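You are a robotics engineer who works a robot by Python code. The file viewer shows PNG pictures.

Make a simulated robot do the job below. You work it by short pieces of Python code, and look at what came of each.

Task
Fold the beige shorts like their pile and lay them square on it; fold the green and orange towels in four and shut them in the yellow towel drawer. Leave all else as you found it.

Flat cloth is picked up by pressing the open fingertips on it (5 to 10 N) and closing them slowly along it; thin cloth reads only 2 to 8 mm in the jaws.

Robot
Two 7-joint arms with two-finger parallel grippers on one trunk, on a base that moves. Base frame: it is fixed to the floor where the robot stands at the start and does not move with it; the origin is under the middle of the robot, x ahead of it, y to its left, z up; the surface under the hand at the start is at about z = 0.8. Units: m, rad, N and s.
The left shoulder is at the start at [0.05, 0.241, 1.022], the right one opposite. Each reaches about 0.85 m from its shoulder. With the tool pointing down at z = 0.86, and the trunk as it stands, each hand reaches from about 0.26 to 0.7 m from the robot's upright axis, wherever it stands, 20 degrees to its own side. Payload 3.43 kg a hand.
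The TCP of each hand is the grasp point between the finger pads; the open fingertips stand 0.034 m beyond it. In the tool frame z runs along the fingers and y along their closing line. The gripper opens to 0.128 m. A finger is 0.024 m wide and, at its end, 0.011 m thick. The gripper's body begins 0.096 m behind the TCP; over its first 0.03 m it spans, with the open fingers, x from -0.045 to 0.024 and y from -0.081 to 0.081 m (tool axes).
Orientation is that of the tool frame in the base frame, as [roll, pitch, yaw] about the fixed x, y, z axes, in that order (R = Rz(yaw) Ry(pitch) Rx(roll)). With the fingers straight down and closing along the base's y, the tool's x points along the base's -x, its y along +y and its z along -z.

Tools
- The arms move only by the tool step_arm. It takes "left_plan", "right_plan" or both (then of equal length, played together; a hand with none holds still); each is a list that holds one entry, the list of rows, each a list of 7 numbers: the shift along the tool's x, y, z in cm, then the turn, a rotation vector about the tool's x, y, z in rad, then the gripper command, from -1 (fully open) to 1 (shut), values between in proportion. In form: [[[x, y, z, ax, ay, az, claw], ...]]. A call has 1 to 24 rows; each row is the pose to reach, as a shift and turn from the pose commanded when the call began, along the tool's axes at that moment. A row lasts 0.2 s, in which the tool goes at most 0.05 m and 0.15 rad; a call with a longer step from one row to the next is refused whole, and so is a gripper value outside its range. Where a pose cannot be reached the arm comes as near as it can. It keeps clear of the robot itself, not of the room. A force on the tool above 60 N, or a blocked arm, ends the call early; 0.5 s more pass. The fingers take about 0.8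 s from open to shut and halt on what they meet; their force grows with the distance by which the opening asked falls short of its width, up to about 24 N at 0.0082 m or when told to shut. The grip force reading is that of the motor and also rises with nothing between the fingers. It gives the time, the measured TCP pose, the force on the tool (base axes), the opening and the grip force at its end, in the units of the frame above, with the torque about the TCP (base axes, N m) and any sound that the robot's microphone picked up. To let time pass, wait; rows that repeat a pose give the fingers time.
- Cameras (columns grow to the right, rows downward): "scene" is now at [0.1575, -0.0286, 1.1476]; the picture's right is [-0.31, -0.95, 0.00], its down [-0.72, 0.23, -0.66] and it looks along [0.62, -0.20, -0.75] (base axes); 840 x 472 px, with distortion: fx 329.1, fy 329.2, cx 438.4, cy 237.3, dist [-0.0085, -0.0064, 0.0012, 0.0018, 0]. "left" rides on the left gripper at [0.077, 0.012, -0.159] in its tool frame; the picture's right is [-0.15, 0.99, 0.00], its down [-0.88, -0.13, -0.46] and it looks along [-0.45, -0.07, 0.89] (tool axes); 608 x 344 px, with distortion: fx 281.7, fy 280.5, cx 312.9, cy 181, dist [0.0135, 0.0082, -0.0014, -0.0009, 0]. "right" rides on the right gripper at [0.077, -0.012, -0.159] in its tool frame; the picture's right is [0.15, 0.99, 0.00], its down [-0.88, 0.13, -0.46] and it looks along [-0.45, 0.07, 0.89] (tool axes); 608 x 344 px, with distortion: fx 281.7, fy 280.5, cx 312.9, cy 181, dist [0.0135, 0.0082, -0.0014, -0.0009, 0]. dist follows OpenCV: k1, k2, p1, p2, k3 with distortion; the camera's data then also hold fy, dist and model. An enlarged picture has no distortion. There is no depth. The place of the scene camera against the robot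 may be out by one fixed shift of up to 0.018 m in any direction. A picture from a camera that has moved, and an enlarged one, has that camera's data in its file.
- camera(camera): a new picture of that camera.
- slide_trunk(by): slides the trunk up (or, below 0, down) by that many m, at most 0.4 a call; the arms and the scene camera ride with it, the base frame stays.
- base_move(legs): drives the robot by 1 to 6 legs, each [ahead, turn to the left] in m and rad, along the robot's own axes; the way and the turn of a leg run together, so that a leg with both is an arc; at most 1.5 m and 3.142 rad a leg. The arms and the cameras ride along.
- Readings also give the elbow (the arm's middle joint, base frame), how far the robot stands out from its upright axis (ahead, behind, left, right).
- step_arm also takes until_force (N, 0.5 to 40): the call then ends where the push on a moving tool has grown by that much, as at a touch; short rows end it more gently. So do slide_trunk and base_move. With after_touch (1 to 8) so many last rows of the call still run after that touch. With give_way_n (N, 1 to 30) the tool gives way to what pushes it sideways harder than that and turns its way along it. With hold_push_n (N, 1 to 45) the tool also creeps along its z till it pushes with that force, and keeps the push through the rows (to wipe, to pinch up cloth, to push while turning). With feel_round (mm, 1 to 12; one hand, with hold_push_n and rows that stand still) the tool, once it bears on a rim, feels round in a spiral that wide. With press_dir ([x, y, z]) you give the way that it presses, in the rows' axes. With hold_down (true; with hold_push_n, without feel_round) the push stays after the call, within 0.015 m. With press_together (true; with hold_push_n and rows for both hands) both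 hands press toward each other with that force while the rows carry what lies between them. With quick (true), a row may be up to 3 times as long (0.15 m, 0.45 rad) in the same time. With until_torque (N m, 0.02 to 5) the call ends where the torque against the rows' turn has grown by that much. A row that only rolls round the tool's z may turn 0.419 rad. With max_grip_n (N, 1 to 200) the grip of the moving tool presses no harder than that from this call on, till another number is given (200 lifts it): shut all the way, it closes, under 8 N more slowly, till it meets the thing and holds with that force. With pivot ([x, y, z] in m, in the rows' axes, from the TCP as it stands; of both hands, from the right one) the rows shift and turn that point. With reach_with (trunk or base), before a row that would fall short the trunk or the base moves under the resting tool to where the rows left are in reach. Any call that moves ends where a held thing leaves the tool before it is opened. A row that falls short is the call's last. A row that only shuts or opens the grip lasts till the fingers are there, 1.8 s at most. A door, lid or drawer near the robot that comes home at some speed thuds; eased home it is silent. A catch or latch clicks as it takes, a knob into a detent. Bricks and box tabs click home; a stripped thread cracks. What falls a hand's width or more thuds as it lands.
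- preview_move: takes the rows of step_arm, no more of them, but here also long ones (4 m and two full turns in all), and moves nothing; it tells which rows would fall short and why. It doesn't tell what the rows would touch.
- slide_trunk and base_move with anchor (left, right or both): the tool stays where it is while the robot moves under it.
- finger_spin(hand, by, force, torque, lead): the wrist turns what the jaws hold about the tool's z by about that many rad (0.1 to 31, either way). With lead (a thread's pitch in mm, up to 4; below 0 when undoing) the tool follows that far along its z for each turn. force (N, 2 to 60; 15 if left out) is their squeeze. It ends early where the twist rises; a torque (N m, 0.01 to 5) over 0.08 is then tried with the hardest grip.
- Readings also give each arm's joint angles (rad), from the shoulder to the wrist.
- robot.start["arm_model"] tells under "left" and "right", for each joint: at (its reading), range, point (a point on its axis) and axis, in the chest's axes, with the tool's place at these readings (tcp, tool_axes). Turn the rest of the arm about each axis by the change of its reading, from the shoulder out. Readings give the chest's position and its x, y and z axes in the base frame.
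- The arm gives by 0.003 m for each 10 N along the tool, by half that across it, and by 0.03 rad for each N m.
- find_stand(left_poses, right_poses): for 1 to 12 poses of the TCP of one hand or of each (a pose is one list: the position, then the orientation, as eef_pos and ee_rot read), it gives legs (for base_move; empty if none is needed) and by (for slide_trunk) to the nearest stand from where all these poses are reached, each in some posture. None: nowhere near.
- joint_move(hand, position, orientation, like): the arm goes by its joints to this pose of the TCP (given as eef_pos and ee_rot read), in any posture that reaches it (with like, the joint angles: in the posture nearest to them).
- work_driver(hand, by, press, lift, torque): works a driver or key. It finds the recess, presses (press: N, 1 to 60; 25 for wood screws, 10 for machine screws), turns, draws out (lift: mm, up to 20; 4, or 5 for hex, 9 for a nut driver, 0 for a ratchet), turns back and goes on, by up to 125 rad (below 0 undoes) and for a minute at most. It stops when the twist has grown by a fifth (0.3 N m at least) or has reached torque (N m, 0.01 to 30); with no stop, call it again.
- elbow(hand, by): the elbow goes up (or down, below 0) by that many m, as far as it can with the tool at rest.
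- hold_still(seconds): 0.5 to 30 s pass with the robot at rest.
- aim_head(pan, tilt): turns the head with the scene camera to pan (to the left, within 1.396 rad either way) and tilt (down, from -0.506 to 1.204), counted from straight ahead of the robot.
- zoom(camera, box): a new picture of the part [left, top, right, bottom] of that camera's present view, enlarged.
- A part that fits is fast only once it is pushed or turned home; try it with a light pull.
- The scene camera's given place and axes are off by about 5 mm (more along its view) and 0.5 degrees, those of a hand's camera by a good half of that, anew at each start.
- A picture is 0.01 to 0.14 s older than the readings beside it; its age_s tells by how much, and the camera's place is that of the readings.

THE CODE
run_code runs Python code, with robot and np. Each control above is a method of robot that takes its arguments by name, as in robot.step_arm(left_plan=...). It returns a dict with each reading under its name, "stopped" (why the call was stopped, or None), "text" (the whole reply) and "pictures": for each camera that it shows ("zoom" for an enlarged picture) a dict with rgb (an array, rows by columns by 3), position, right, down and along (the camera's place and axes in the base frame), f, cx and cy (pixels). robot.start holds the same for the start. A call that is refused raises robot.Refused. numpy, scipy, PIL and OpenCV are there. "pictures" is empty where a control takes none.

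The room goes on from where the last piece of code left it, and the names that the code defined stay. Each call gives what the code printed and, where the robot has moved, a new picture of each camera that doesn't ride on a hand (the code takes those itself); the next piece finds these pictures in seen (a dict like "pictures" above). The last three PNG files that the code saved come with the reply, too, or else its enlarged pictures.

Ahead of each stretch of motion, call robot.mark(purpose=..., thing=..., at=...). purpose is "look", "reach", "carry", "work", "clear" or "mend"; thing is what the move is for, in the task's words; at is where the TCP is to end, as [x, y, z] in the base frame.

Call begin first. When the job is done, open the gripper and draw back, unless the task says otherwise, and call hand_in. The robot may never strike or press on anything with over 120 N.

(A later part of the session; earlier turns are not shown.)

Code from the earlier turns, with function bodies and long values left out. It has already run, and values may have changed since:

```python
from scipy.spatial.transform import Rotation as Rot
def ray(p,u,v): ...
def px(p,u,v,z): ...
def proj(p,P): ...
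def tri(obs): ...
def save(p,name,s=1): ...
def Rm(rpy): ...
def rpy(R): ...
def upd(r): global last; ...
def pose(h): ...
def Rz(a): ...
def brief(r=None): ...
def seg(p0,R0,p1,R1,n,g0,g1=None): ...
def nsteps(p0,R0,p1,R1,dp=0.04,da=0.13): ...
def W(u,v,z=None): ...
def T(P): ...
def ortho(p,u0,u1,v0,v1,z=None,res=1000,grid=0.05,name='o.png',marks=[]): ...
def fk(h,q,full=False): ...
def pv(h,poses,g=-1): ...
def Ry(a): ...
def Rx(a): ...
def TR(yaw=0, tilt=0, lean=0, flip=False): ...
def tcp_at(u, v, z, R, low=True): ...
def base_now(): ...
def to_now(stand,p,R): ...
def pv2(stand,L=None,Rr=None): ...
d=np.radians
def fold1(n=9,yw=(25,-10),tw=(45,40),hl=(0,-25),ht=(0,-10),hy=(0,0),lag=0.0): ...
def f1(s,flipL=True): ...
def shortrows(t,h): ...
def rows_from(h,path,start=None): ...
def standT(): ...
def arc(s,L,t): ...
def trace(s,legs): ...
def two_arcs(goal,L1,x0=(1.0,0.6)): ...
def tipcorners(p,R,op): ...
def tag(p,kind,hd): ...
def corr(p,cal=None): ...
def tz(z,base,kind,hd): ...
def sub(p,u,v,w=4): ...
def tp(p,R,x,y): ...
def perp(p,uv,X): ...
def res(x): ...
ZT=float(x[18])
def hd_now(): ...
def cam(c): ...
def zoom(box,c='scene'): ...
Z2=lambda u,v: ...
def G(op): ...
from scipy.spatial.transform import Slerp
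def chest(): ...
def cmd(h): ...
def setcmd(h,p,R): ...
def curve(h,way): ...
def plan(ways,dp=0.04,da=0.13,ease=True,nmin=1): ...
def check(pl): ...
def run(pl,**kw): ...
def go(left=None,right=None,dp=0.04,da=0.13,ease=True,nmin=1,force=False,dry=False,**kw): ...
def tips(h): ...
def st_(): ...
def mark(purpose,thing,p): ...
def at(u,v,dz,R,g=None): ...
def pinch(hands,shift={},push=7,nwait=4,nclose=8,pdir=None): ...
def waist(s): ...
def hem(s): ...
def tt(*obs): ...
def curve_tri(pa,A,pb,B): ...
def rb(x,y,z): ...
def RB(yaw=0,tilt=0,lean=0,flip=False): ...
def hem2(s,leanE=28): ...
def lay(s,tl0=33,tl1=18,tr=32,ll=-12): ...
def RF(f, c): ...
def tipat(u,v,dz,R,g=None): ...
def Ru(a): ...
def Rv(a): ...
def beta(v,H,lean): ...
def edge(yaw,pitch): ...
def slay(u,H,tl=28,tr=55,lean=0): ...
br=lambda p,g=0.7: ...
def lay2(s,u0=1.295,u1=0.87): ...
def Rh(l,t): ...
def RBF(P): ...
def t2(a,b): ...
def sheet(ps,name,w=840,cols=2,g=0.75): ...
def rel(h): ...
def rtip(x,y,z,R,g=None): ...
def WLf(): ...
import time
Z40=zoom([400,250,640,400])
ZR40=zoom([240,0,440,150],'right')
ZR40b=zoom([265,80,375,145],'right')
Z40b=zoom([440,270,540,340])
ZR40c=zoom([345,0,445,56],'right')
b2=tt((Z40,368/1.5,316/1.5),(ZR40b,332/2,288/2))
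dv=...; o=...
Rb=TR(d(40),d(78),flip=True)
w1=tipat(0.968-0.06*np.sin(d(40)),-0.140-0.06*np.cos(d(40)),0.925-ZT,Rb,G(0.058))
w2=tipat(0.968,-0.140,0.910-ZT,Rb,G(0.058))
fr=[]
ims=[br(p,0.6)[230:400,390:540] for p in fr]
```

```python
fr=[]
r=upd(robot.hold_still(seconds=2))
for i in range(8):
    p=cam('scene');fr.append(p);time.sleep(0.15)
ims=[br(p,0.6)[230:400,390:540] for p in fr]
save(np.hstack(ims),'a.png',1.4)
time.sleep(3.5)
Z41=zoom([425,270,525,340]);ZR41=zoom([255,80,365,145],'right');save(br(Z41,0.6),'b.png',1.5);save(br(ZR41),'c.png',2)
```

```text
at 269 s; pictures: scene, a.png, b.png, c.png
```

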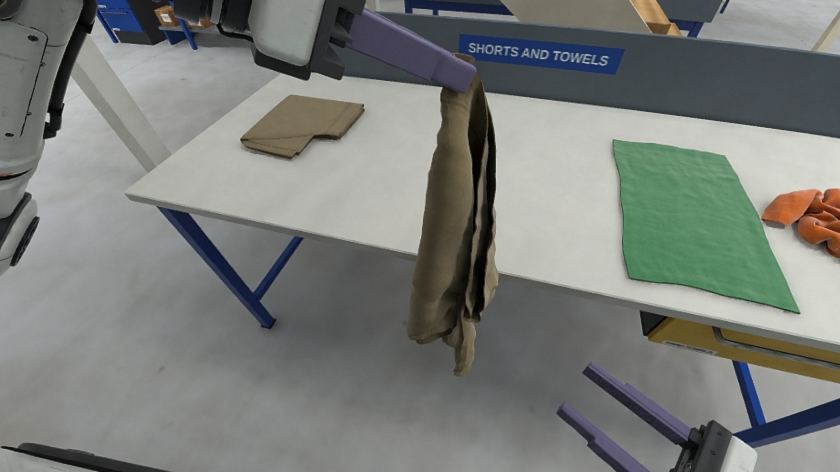

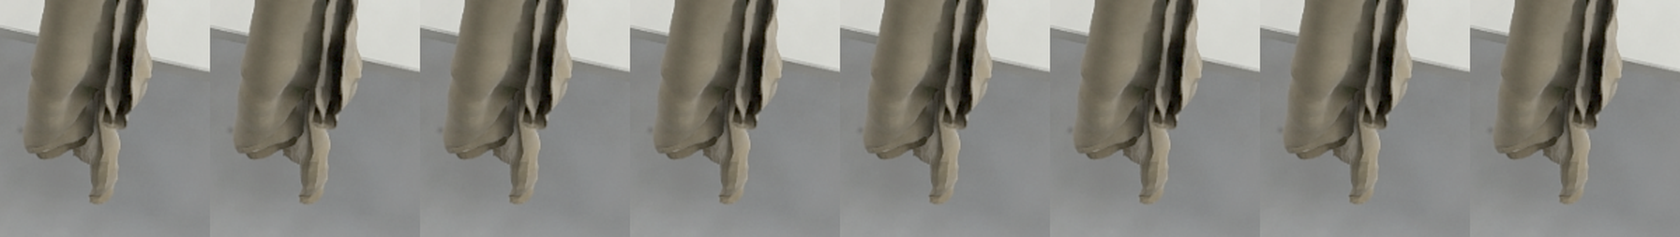

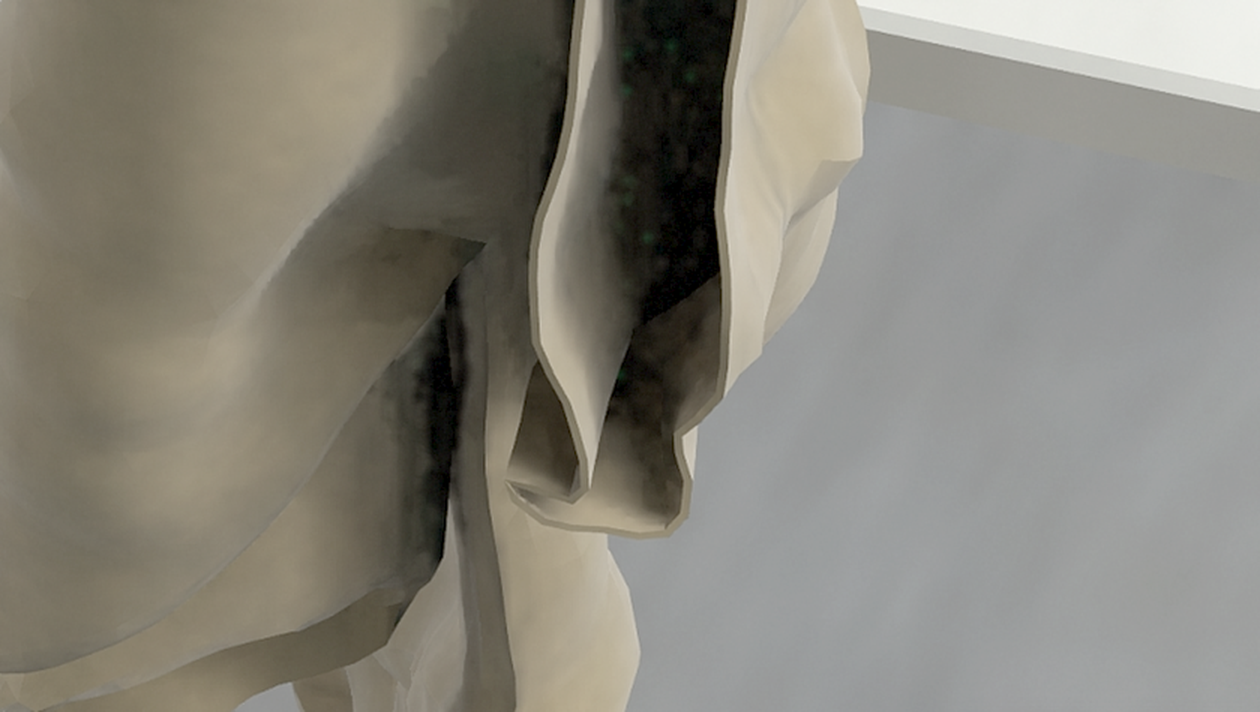

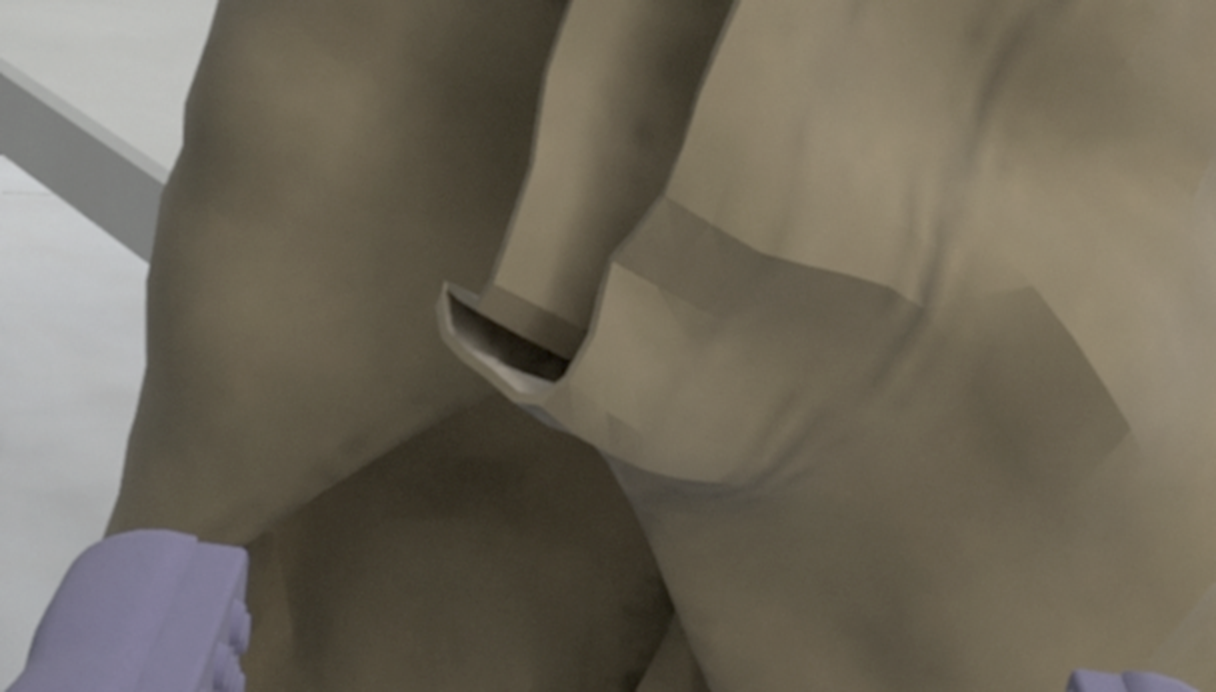

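```python
b1=tt((Z41,672/1.5,533/1.5),(ZR41,535/2,400/2));b2=tt((Z41,507/1.5,484/1.5),(ZR41,443/2,288/2));b3=tt((Z41,724/1.5,395/1.5),(ZR41,667/2,197/2))
mark('mend','beige shorts',w2[0])
r=go(right=[w1,w2],dp=0.03)
st_()
ZR42=zoom([200,60,440,196],'right');Z42=zoom([400,260,580,370]);save(br(ZR42),'a.png',2);save(br(Z42,0.6),'b.png',1.5)
```

```text
[ 0.9575 -0.1664  0.0941] [0.001 0.001]
[ 0.9817 -0.1678  0.1003] [0.0007 0.0007]
[ 0.954  -0.1556  0.1182] [0.0005 0.0005]
t 271.0 stand [ 0.9198 -0.5428  0.1084] chest z 1.2233
  left tip [ 1.0141 -0.0937  1.1992] F [1.6, -2.3, -2.6] open 0.0041 ff 23.9 q [1.182, 0.773, -0.625, 2.224, -1.756, 1.278, 0.333]
  right tip [ 0.966  -0.1421  0.8977] F [-1.6, 4.6, -1.0] open 0.0574 ff 0.0 q [-0.307, 0.433, -0.693, 2.22, -0.461, -0.412, -2.559]
at 271 s; pictures: scene, a.png, b.png
```

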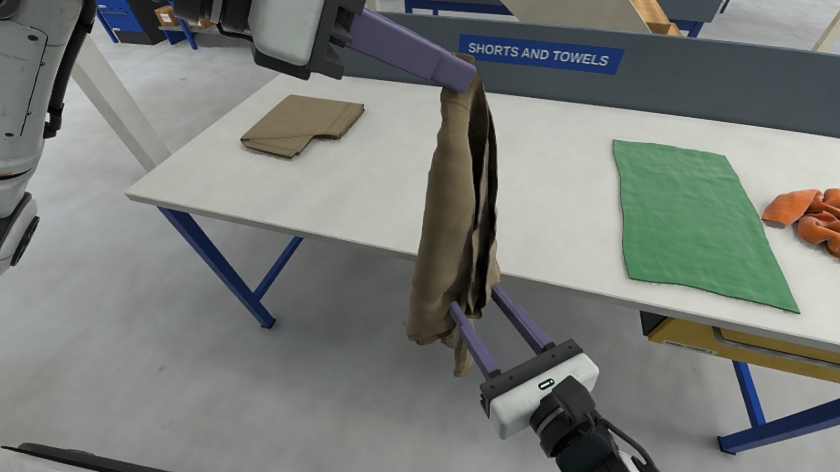

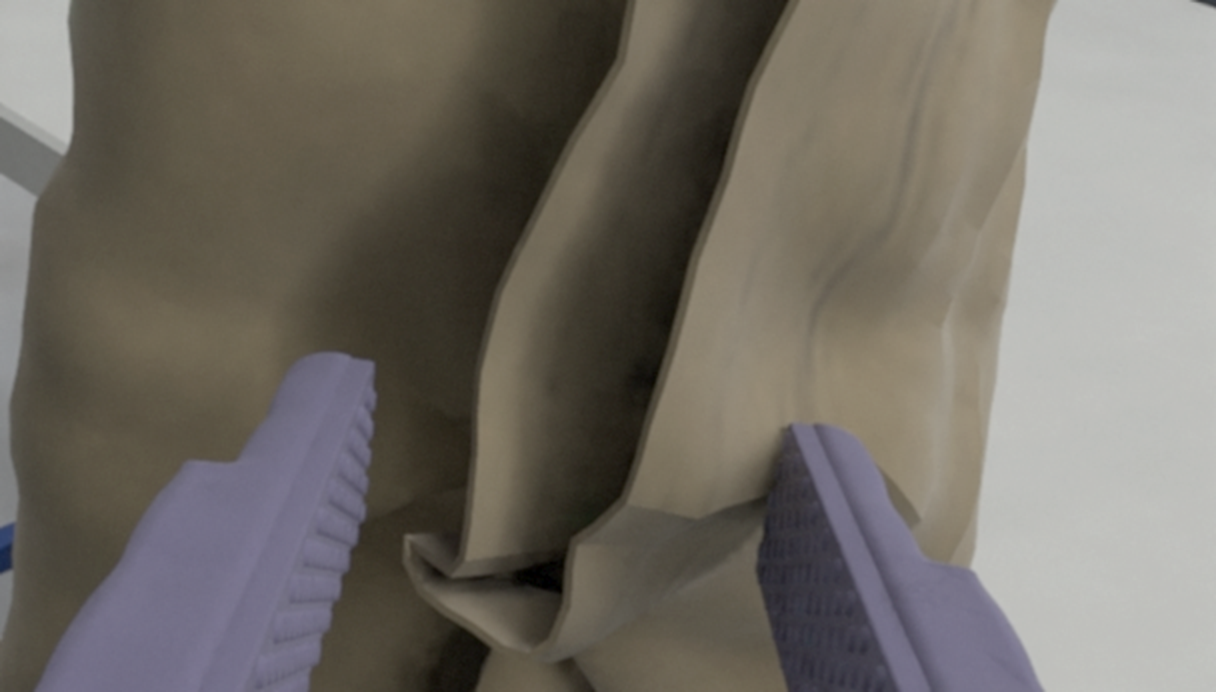

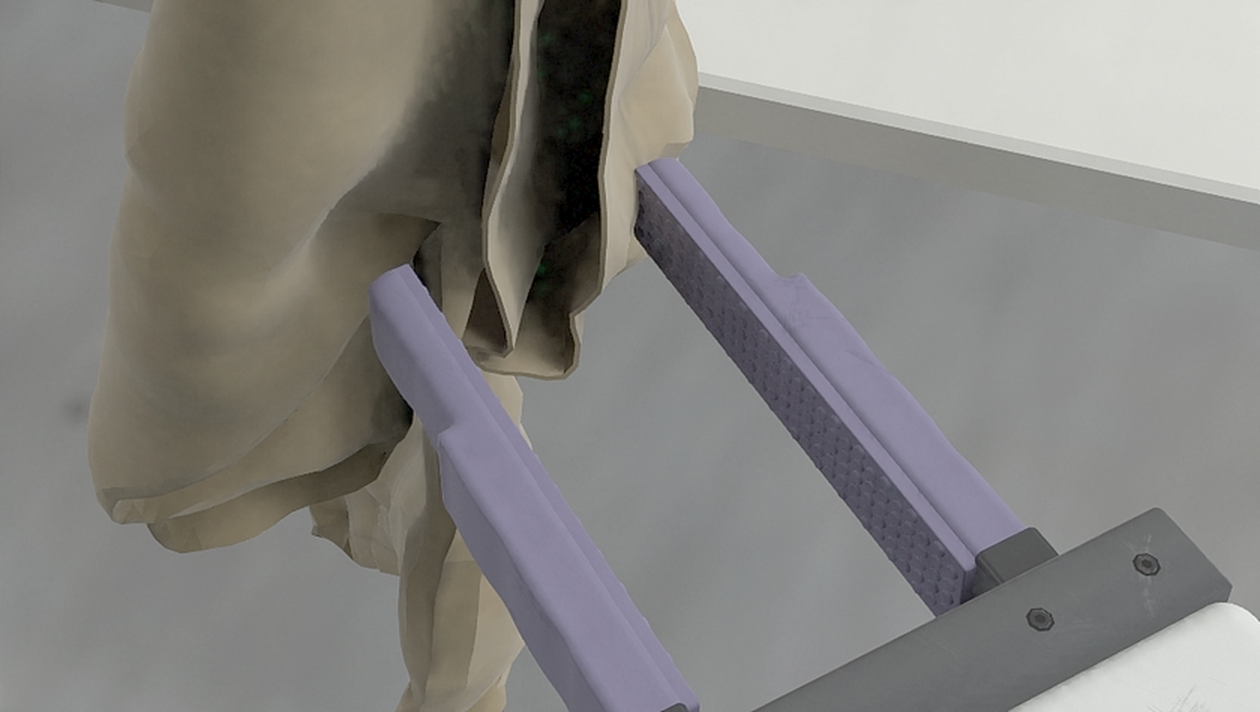

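```python
Rb2=TR(d(34),d(78),flip=True)
w3=tipat(0.968,-0.131,0.910-ZT,Rb2,G(0.03));w4=tipat(0.968,-0.131,0.910-ZT,Rb2,1.0)
mark('mend','beige shorts',w4[0])
r=go(right=[w3,w4,w4],nmin=7,ease=False)
st_()
ZR43=zoom([200,60,440,196],'right');Z43=zoom([400,260,580,370]);save(br(ZR43),'a.png',2);save(br(Z43,0.6),'b.png',1.5)
```

```text
t 274.5 stand [ 0.9198 -0.5428  0.1084] chest z 1.224
  left tip [ 1.0141 -0.0937  1.1991] F [1.2, -2.5, -2.5] open 0.0041 ff 24.2 q [1.178, 0.775, -0.625, 2.225, -1.758, 1.276, 0.333]
  right tip [ 0.9663 -0.134   0.8971] F [-1.2, 4.0, -0.5] open 0.0034 ff 22.3 q [-0.188, 0.468, -0.867, 2.197, -0.799, -0.606, -2.18]
at 275 s; pictures: scene, a.png, b.png
```

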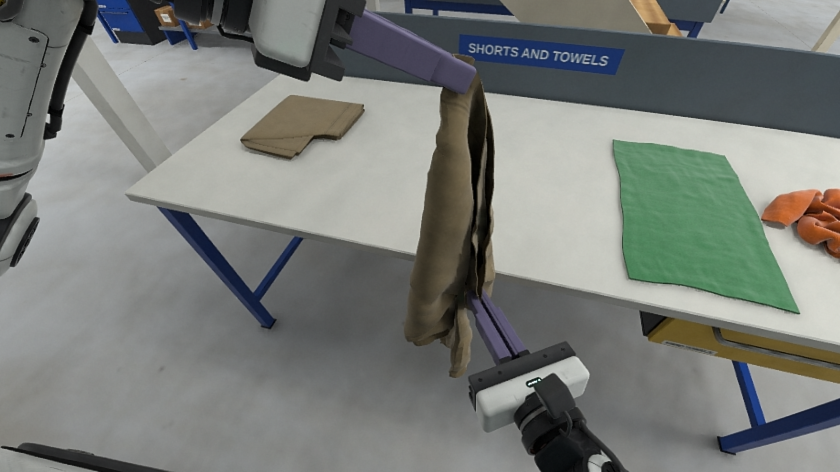

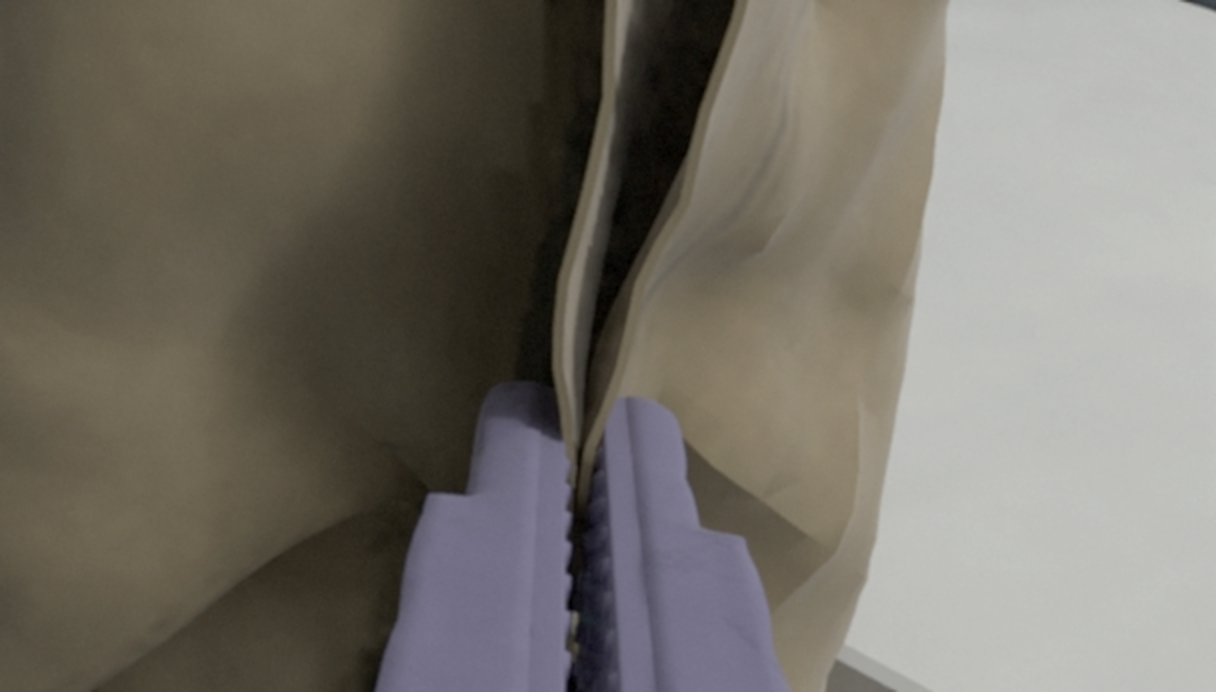

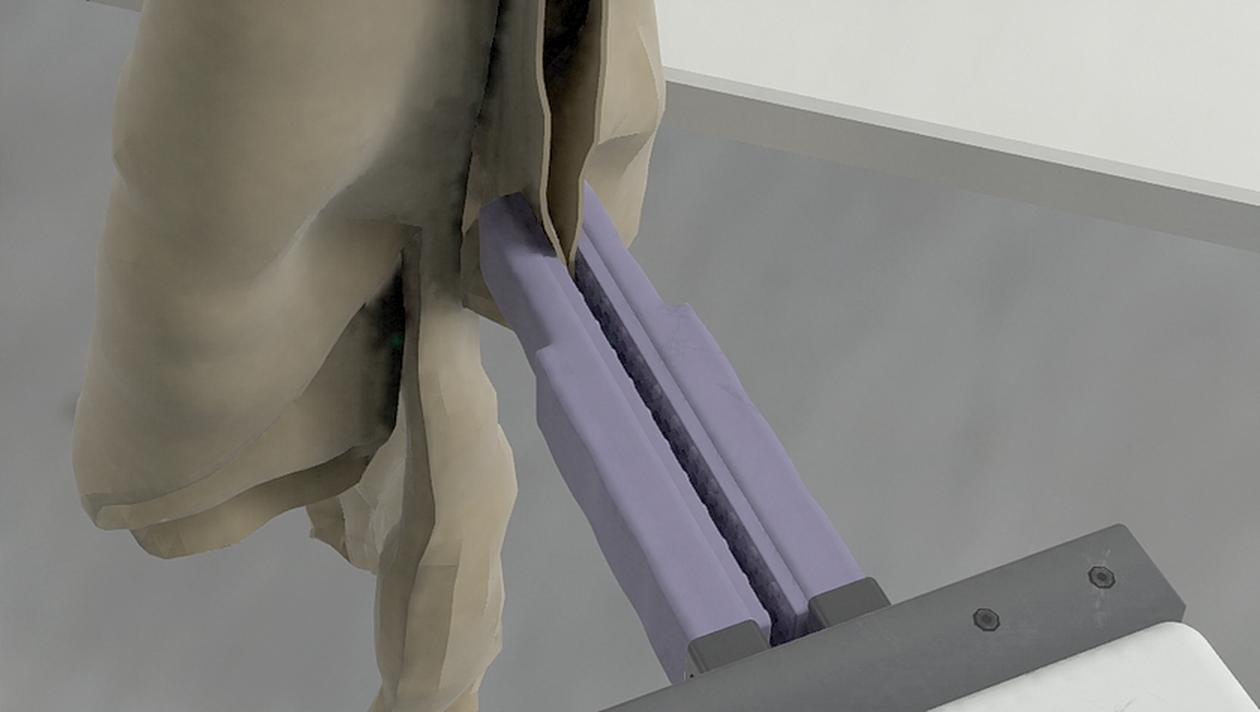

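```python
def RFr(f,c):
    Q=Rz(hd_now());f=Q@np.array(f,float);c=Q@np.array(c,float)
    z=f/np.linalg.norm(f);x=c-z*(c@z);x/=np.linalg.norm(x);return np.stack([x,np.cross(z,x),z],1)
def slerp(R0,R1,s): return Slerp([0,1],Rot.from_matrix([R0,R1]))(s).as_matrix()
a0=rel('left');b0=rel('right');print(a0,b0,np.linalg.norm(a0-b0))
RL0=cmd('left')[1];RR0=cmd('right')[1]
a1=np.array([0.46,0.16,1.32]);b1_=np.array([0.46,-0.155,1.32])
RL1=RB(d(-70),d(65),flip=True);RR1=RFr((0.9,0.15,-0.42),(0,1,0))
def spread(s):
    m=(a0+b0)/2*(1-s)+(a1+b1_)/2*s
    e=(a0-b0)*(1-s)+(a1-b1_)*s;e*=(0.305+0.01*s)/np.linalg.norm(e)
    m=m+np.array([0.02,0,0])*np.sin(np.pi*s)
    return rtip(*(m+e/2),slerp(RL0,RL1,s),1),rtip(*(m-e/2),slerp(RR0,RR1,s),1)
ws=[spread(s) for s in np.linspace(0,1,7)[1:]]
go(left=[w[0] for w in ws],right=[w[1] for w in ws],dry=True)
```

```text
[0.4602 0.0402 1.2094] [0.4137 0.0032 0.9089] 0.3064008040658393
14 rows: right hand would fall short: row 5, 6, 7, 8, 9, 10, 11, 12, 13, 14 (row 5: joint 4 at its end (1 is at the shoulder); short by 0.027 m and 0.087 rad; another posture of the arm reaches the last pose; with reach_with the robot looks for a place from which the rows are in reach)
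at 275 s; pictures: scene
```

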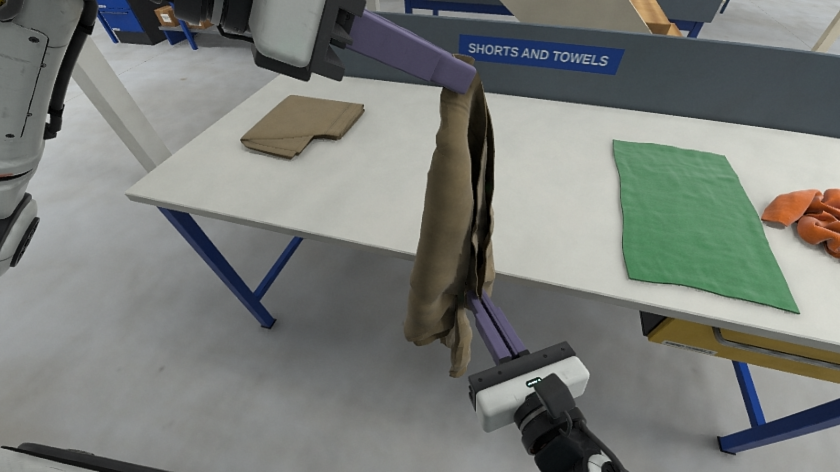

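```python
def mk(RR1,RRm,x1=0.47,bump=0.03,z1=1.32):
    a1=np.array([x1,0.16,z1]);b1_=np.array([x1,-0.155,z1]);out=[]
    for s in np.linspace(0,1,9)[1:]:
        m=(a0+b0)/2*(1-s)+(a1+b1_)/2*s
        e=(a0-b0)*(1-s)+(a1-b1_)*s;e*=(0.305+0.01*s)/np.linalg.norm(e)
        m=m+np.array([bump,0,0])*np.sin(np.pi*s)
        Rr=slerp(RR0,RRm,s/0.4) if s<0.4 else slerp(RRm,RR1,(s-0.4)/0.6)
        out.append((rtip(*(m+e/2),slerp(RL0,RL1,s),1),rtip(*(m-e/2),Rr,1)))
    return out
for RR1,RRm in [(RFr((0.4,0.55,-0.74),(0,1,0.5)),RB(d(60),d(55),flip=True)),(RB(d(70),d(45),flip=True),RB(d(65),d(60),flip=True))]:
    ws=mk(RR1,RRm);go(left=[w[0] for w in ws],right=[w[1] for w in ws],dry=True)
```

```text
15 rows: right hand would fall short: row 7, 8, 9, 10, 11, 12, 13, 14, 15 (row 7: joint 7 at its end (1 is at the shoulder); short by 0.019 m and 0.035 rad; another posture of the arm reaches the last pose; with reach_with the robot looks for a place from which the rows are in reach)
15 rows: every row is in reach
at 275 s; pictures: scene
```

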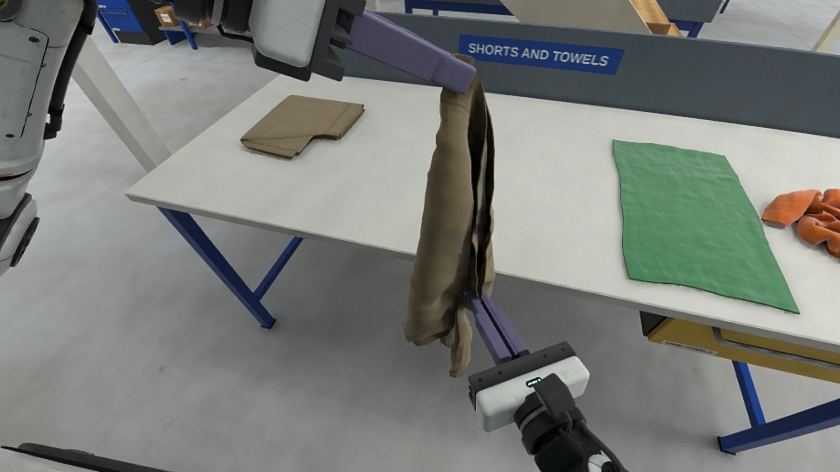

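```python
mark('mend','beige shorts',ws[-1][1][0])
r=go(left=[w[0] for w in ws],right=[w[1] for w in ws],dp=0.03)
st_();time.sleep(3.5)
S44=cam('scene');Z44=zoom([150,0,750,340]);save(br(Z44,0.6),'a.png',1.5)
```

```text
t 280.5 stand [ 0.9198 -0.5428  0.1084] chest z 1.2231
  left tip [ 1.1323 -0.0946  1.3092] F [0.7, -9.0, -0.8] open 0.0041 ff 24.3 q [1.274, 0.866, -0.347, 1.733, -1.183, 1.504, -0.279]
  right tip [ 0.8107 -0.0625  1.3109] F [-0.7, 7.8, -2.9] open 0.0034 ff 21.8 q [2.559, 0.909, -2.019, 1.529, -0.564, 1.309, -0.595]
at 284 s; pictures: scene, a.png
```

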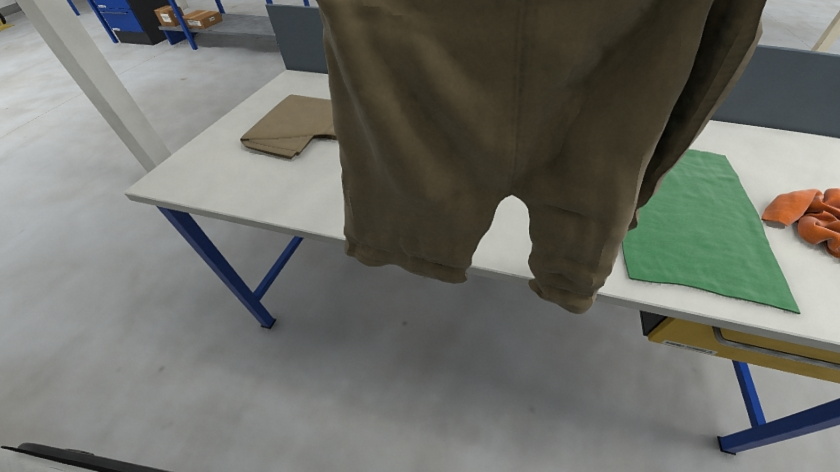

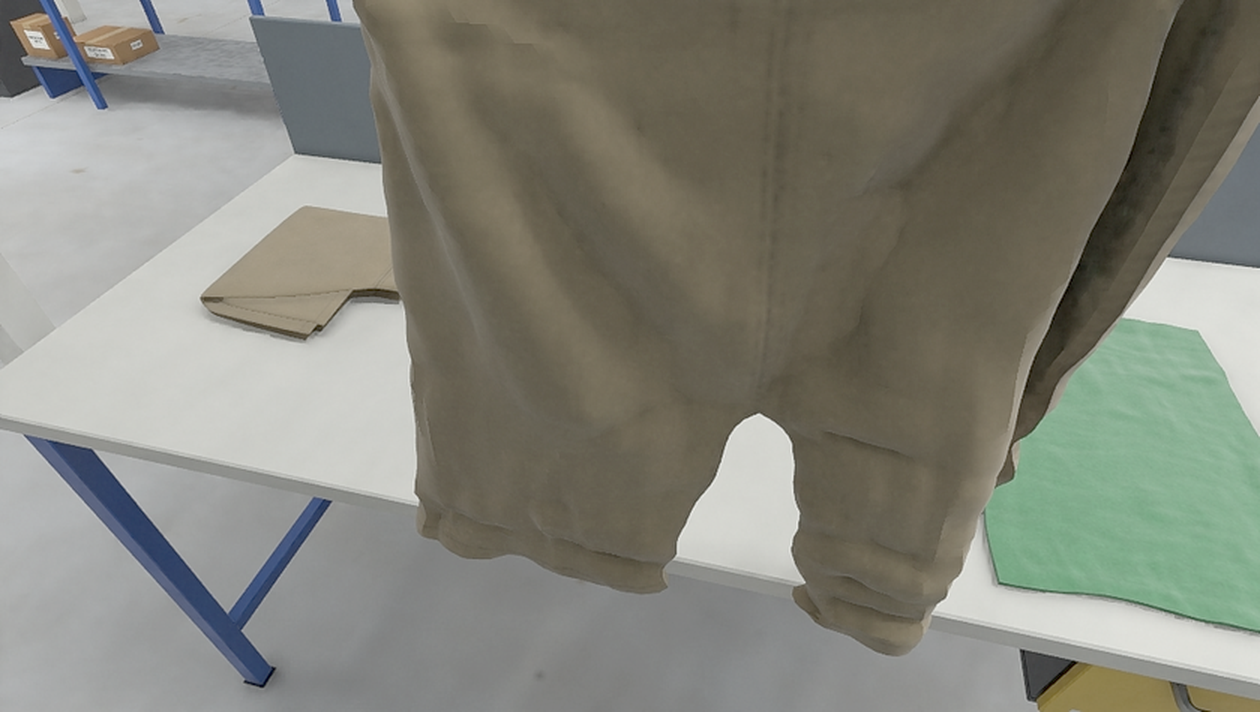

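```python
L44=cam('left');R44=cam('right');save(br(L44),'a.png',2);save(br(R44),'b.png',2)
Z44b=zoom([520,60,800,330]);save(br(Z44b,0.55),'c.png',1.5)
```

```text
at 288 s; pictures: a.png, b.png, c.png
```

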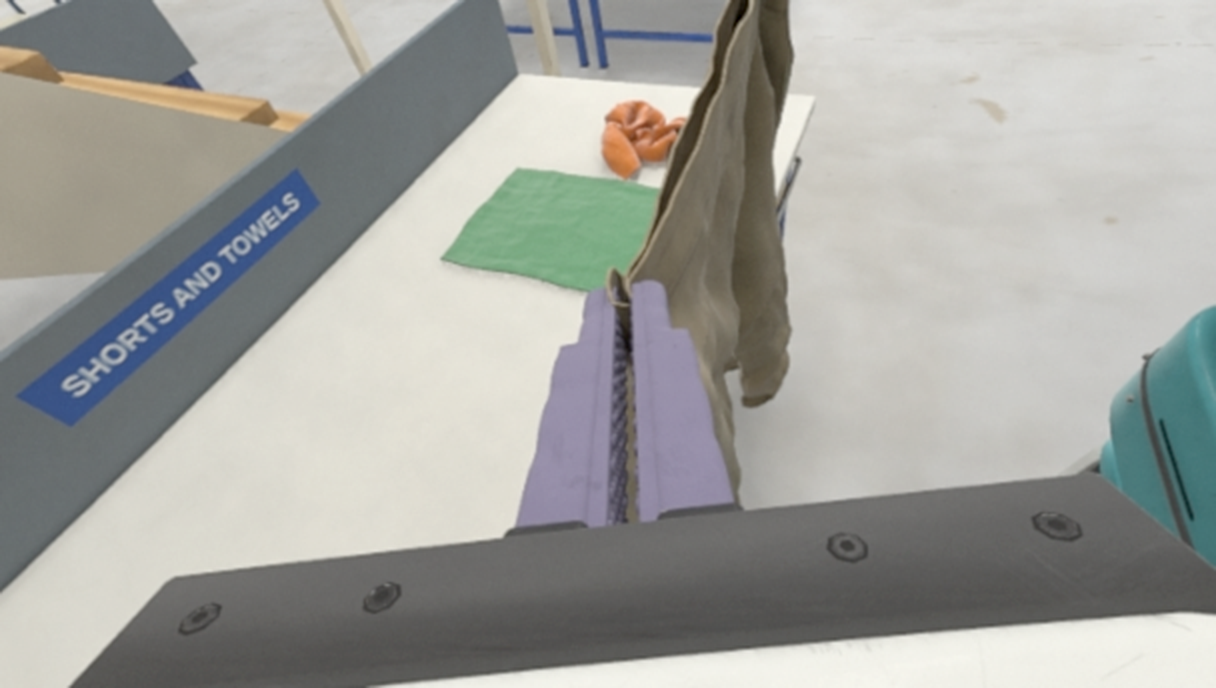

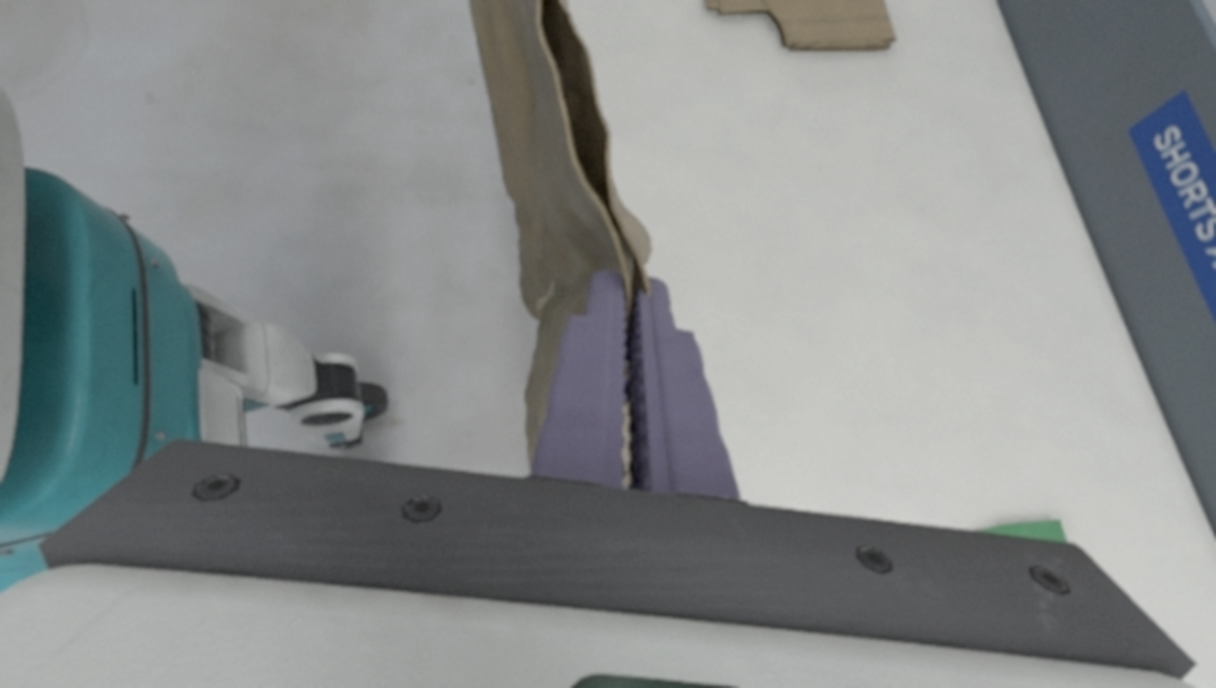

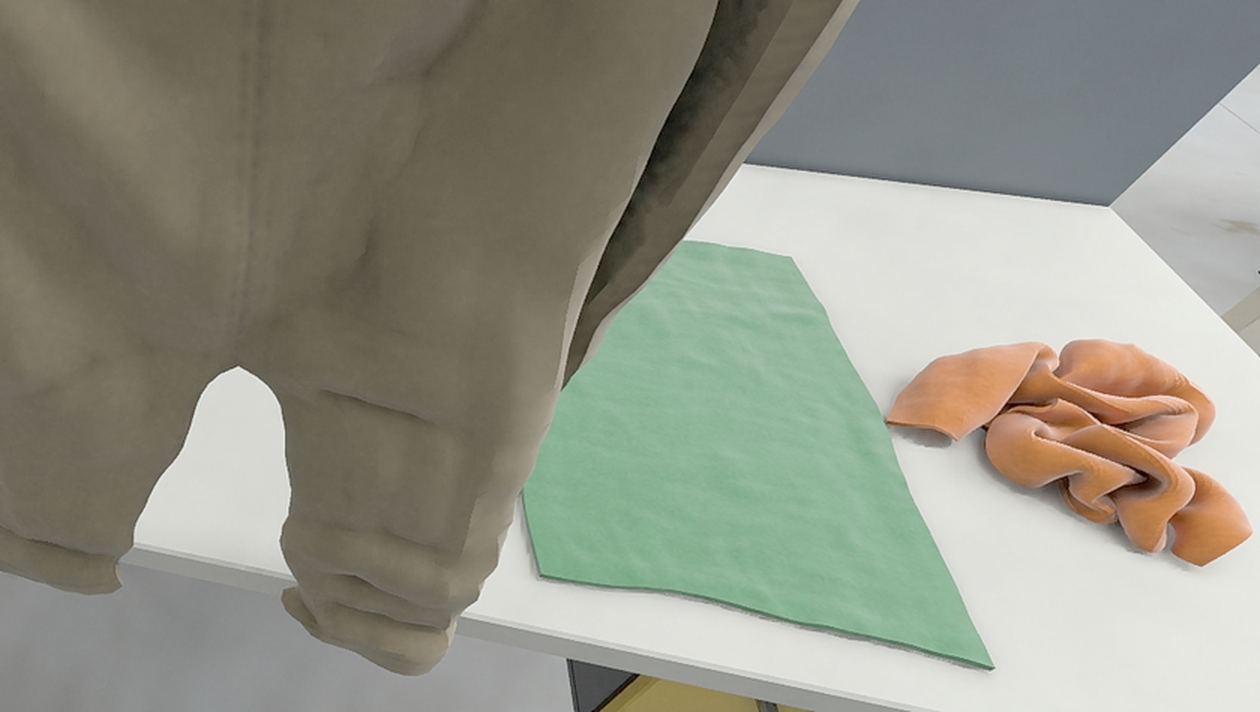

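```python
def layM(s,uc=1.07,v0=0.0,v1=0.475,H0=0.50,H1=0.012):
    v=v0+(v1-v0)*s;H=H0+(H1-H0)*s
    Rl=slerp(TR(d(-80),d(80),flip=True),RF((-0.55,0.30,-0.78),(0,1,0.3)),s)
    Rr=slerp(RF((0.0,0.55,-0.83),(1,0,0)),RF((0.0,0.35,-0.93),(1,0,0)),s)
    return tipat(uc+0.163,v,H,Rl,1),tipat(uc-0.160,v,H,Rr,1)
for st,ss in [((0.935,-0.42,d(6.2)),[0,0.1,0.2,0.3,0.4,0.5]),((0.957,-0.2,d(6.2)),[0.5,0.6,0.7,0.8,0.9,1.0])]:
    P=[layM(s) for s in ss]
    print(pv2(st,[p[0][:2] for p in P],[p[1][:2] for p in P]))
```

```text
every row is in reach
left hand would fall short: row 6 (row 6: the arm is stretched; short by 0.026 m and 0.052 rad; the last pose is in reach with the trunk moved by -0.1 m; with reach_with the robot looks for a place from which the rows are in reach)
at 289 s; pictures: scene
```

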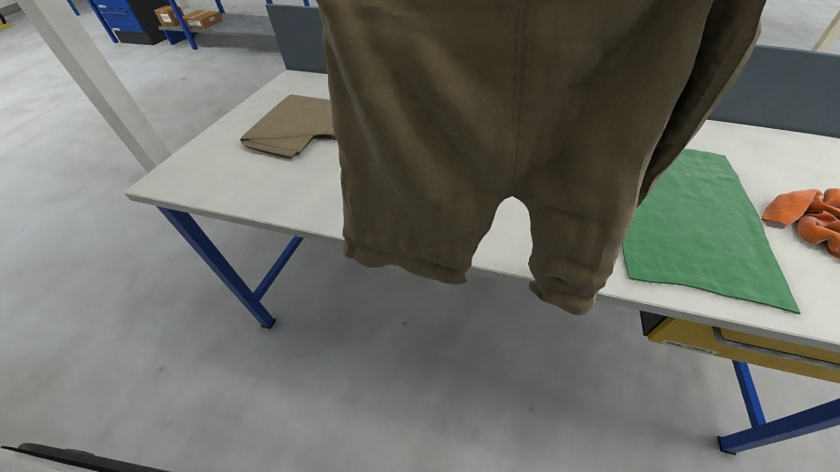

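```python
Rl=TR(d(-82),d(82),flip=True);Rr=RF((-0.05,0.50,-0.86),(1,0,0))
WL=[tipat(1.175,-0.03,0.515,Rl,1)];WR=[tipat(0.855,-0.025,0.505,Rr,1)]
mark('mend','beige shorts',WL[-1][0])
r=go(left=WL,right=WR,dp=0.02,da=0.09)
st_();time.sleep(3.5)
S45=cam('scene');L45=cam('left');R45=cam('right');Z45=zoom([150,0,750,340]);save(br(Z45,0.6),'a.png',1.5);sheet([L45,R45],'b.png')
```

```text
t 292.0 stand [ 0.9198 -0.5428  0.1084] chest z 1.2233
  left tip [ 1.177  -0.0293  1.3011] F [0.7, -3.8, -0.4] open 0.0041 ff 24.5 q [1.281, 0.642, -0.298, 1.059, -1.002, 1.724, -0.881]
  right tip [ 0.8591 -0.0245  1.3027] F [-0.1, 1.7, -1.0] open 0.0034 ff 22.0 q [2.648, 0.351, -2.028, 1.485, -1.079, 1.492, -0.497]
at 294 s; pictures: scene, a.png, b.png
```

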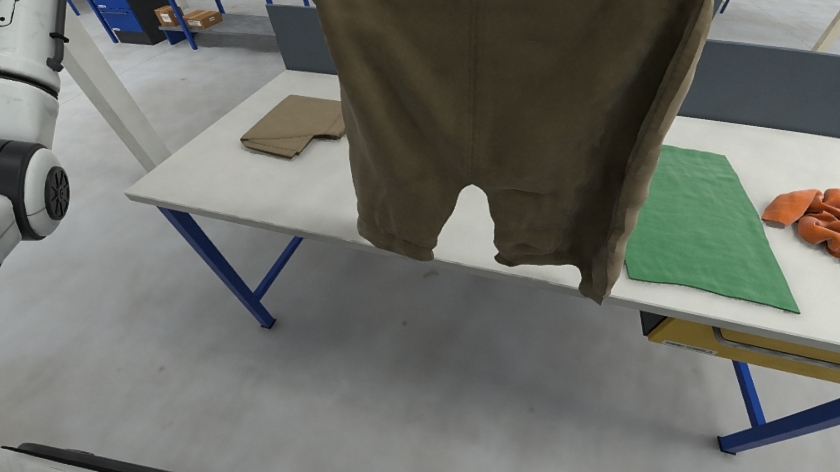

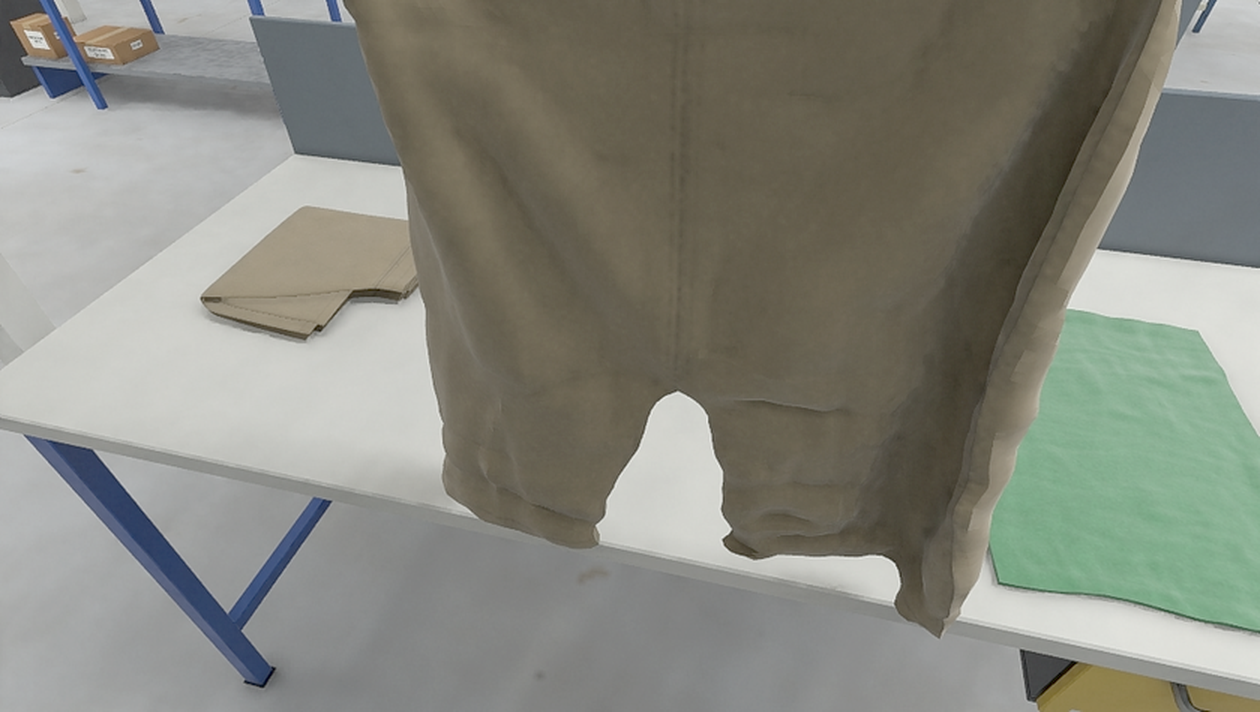

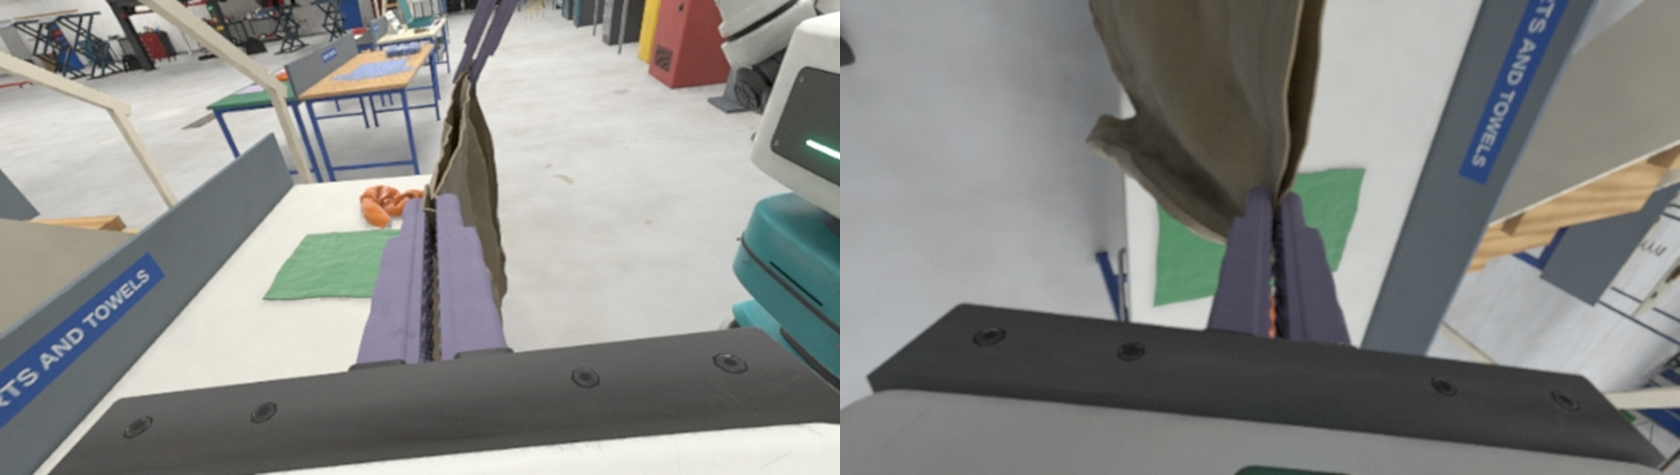

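```python
Rl2=RF((-1,0.18,-0.10),(0,-0.62,0.78))
WL=[tipat(1.195,0.03,0.515,Rl2,1)];WR=[tipat(0.875,0.04,0.505,Rr,1)]
go(left=WL,right=WR,dry=True)
```

```text
7 rows: every row is in reach
at 294 s; pictures: scene
```

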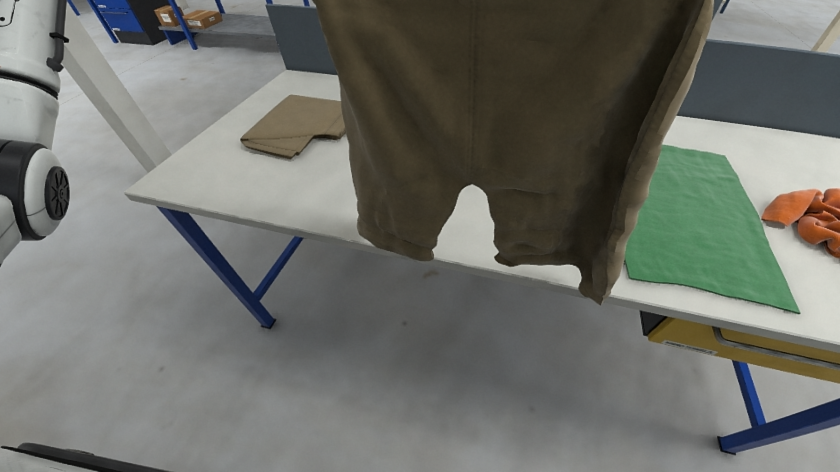

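```python
mark('mend','beige shorts',WL[-1][0])
r=go(left=WL,right=WR,dp=0.025,da=0.12)
st_();time.sleep(3.5)
S46=cam('scene');L46=cam('left');R46=cam('right');Z46=zoom([200,0,700,300]);save(br(Z46,0.6),'a.png',1.5);sheet([L46,R46],'b.png')
```

```text
t 296.2 stand [ 0.9198 -0.5428  0.1084] chest z 1.2233
  left tip [1.1977 0.0379 1.3034] F [0.2, -3.3, -1.0] open 0.0041 ff 24.1 q [1.491, 0.511, -0.319, 0.583, -1.155, 1.819, -1.782]
  right tip [0.8795 0.0406 1.3018] F [-1.5, 3.4, -0.7] open 0.0034 ff 22.1 q [2.505, 0.218, -2.037, 1.194, -1.126, 1.487, -0.628]
at 300 s; pictures: scene, a.png, b.png
```

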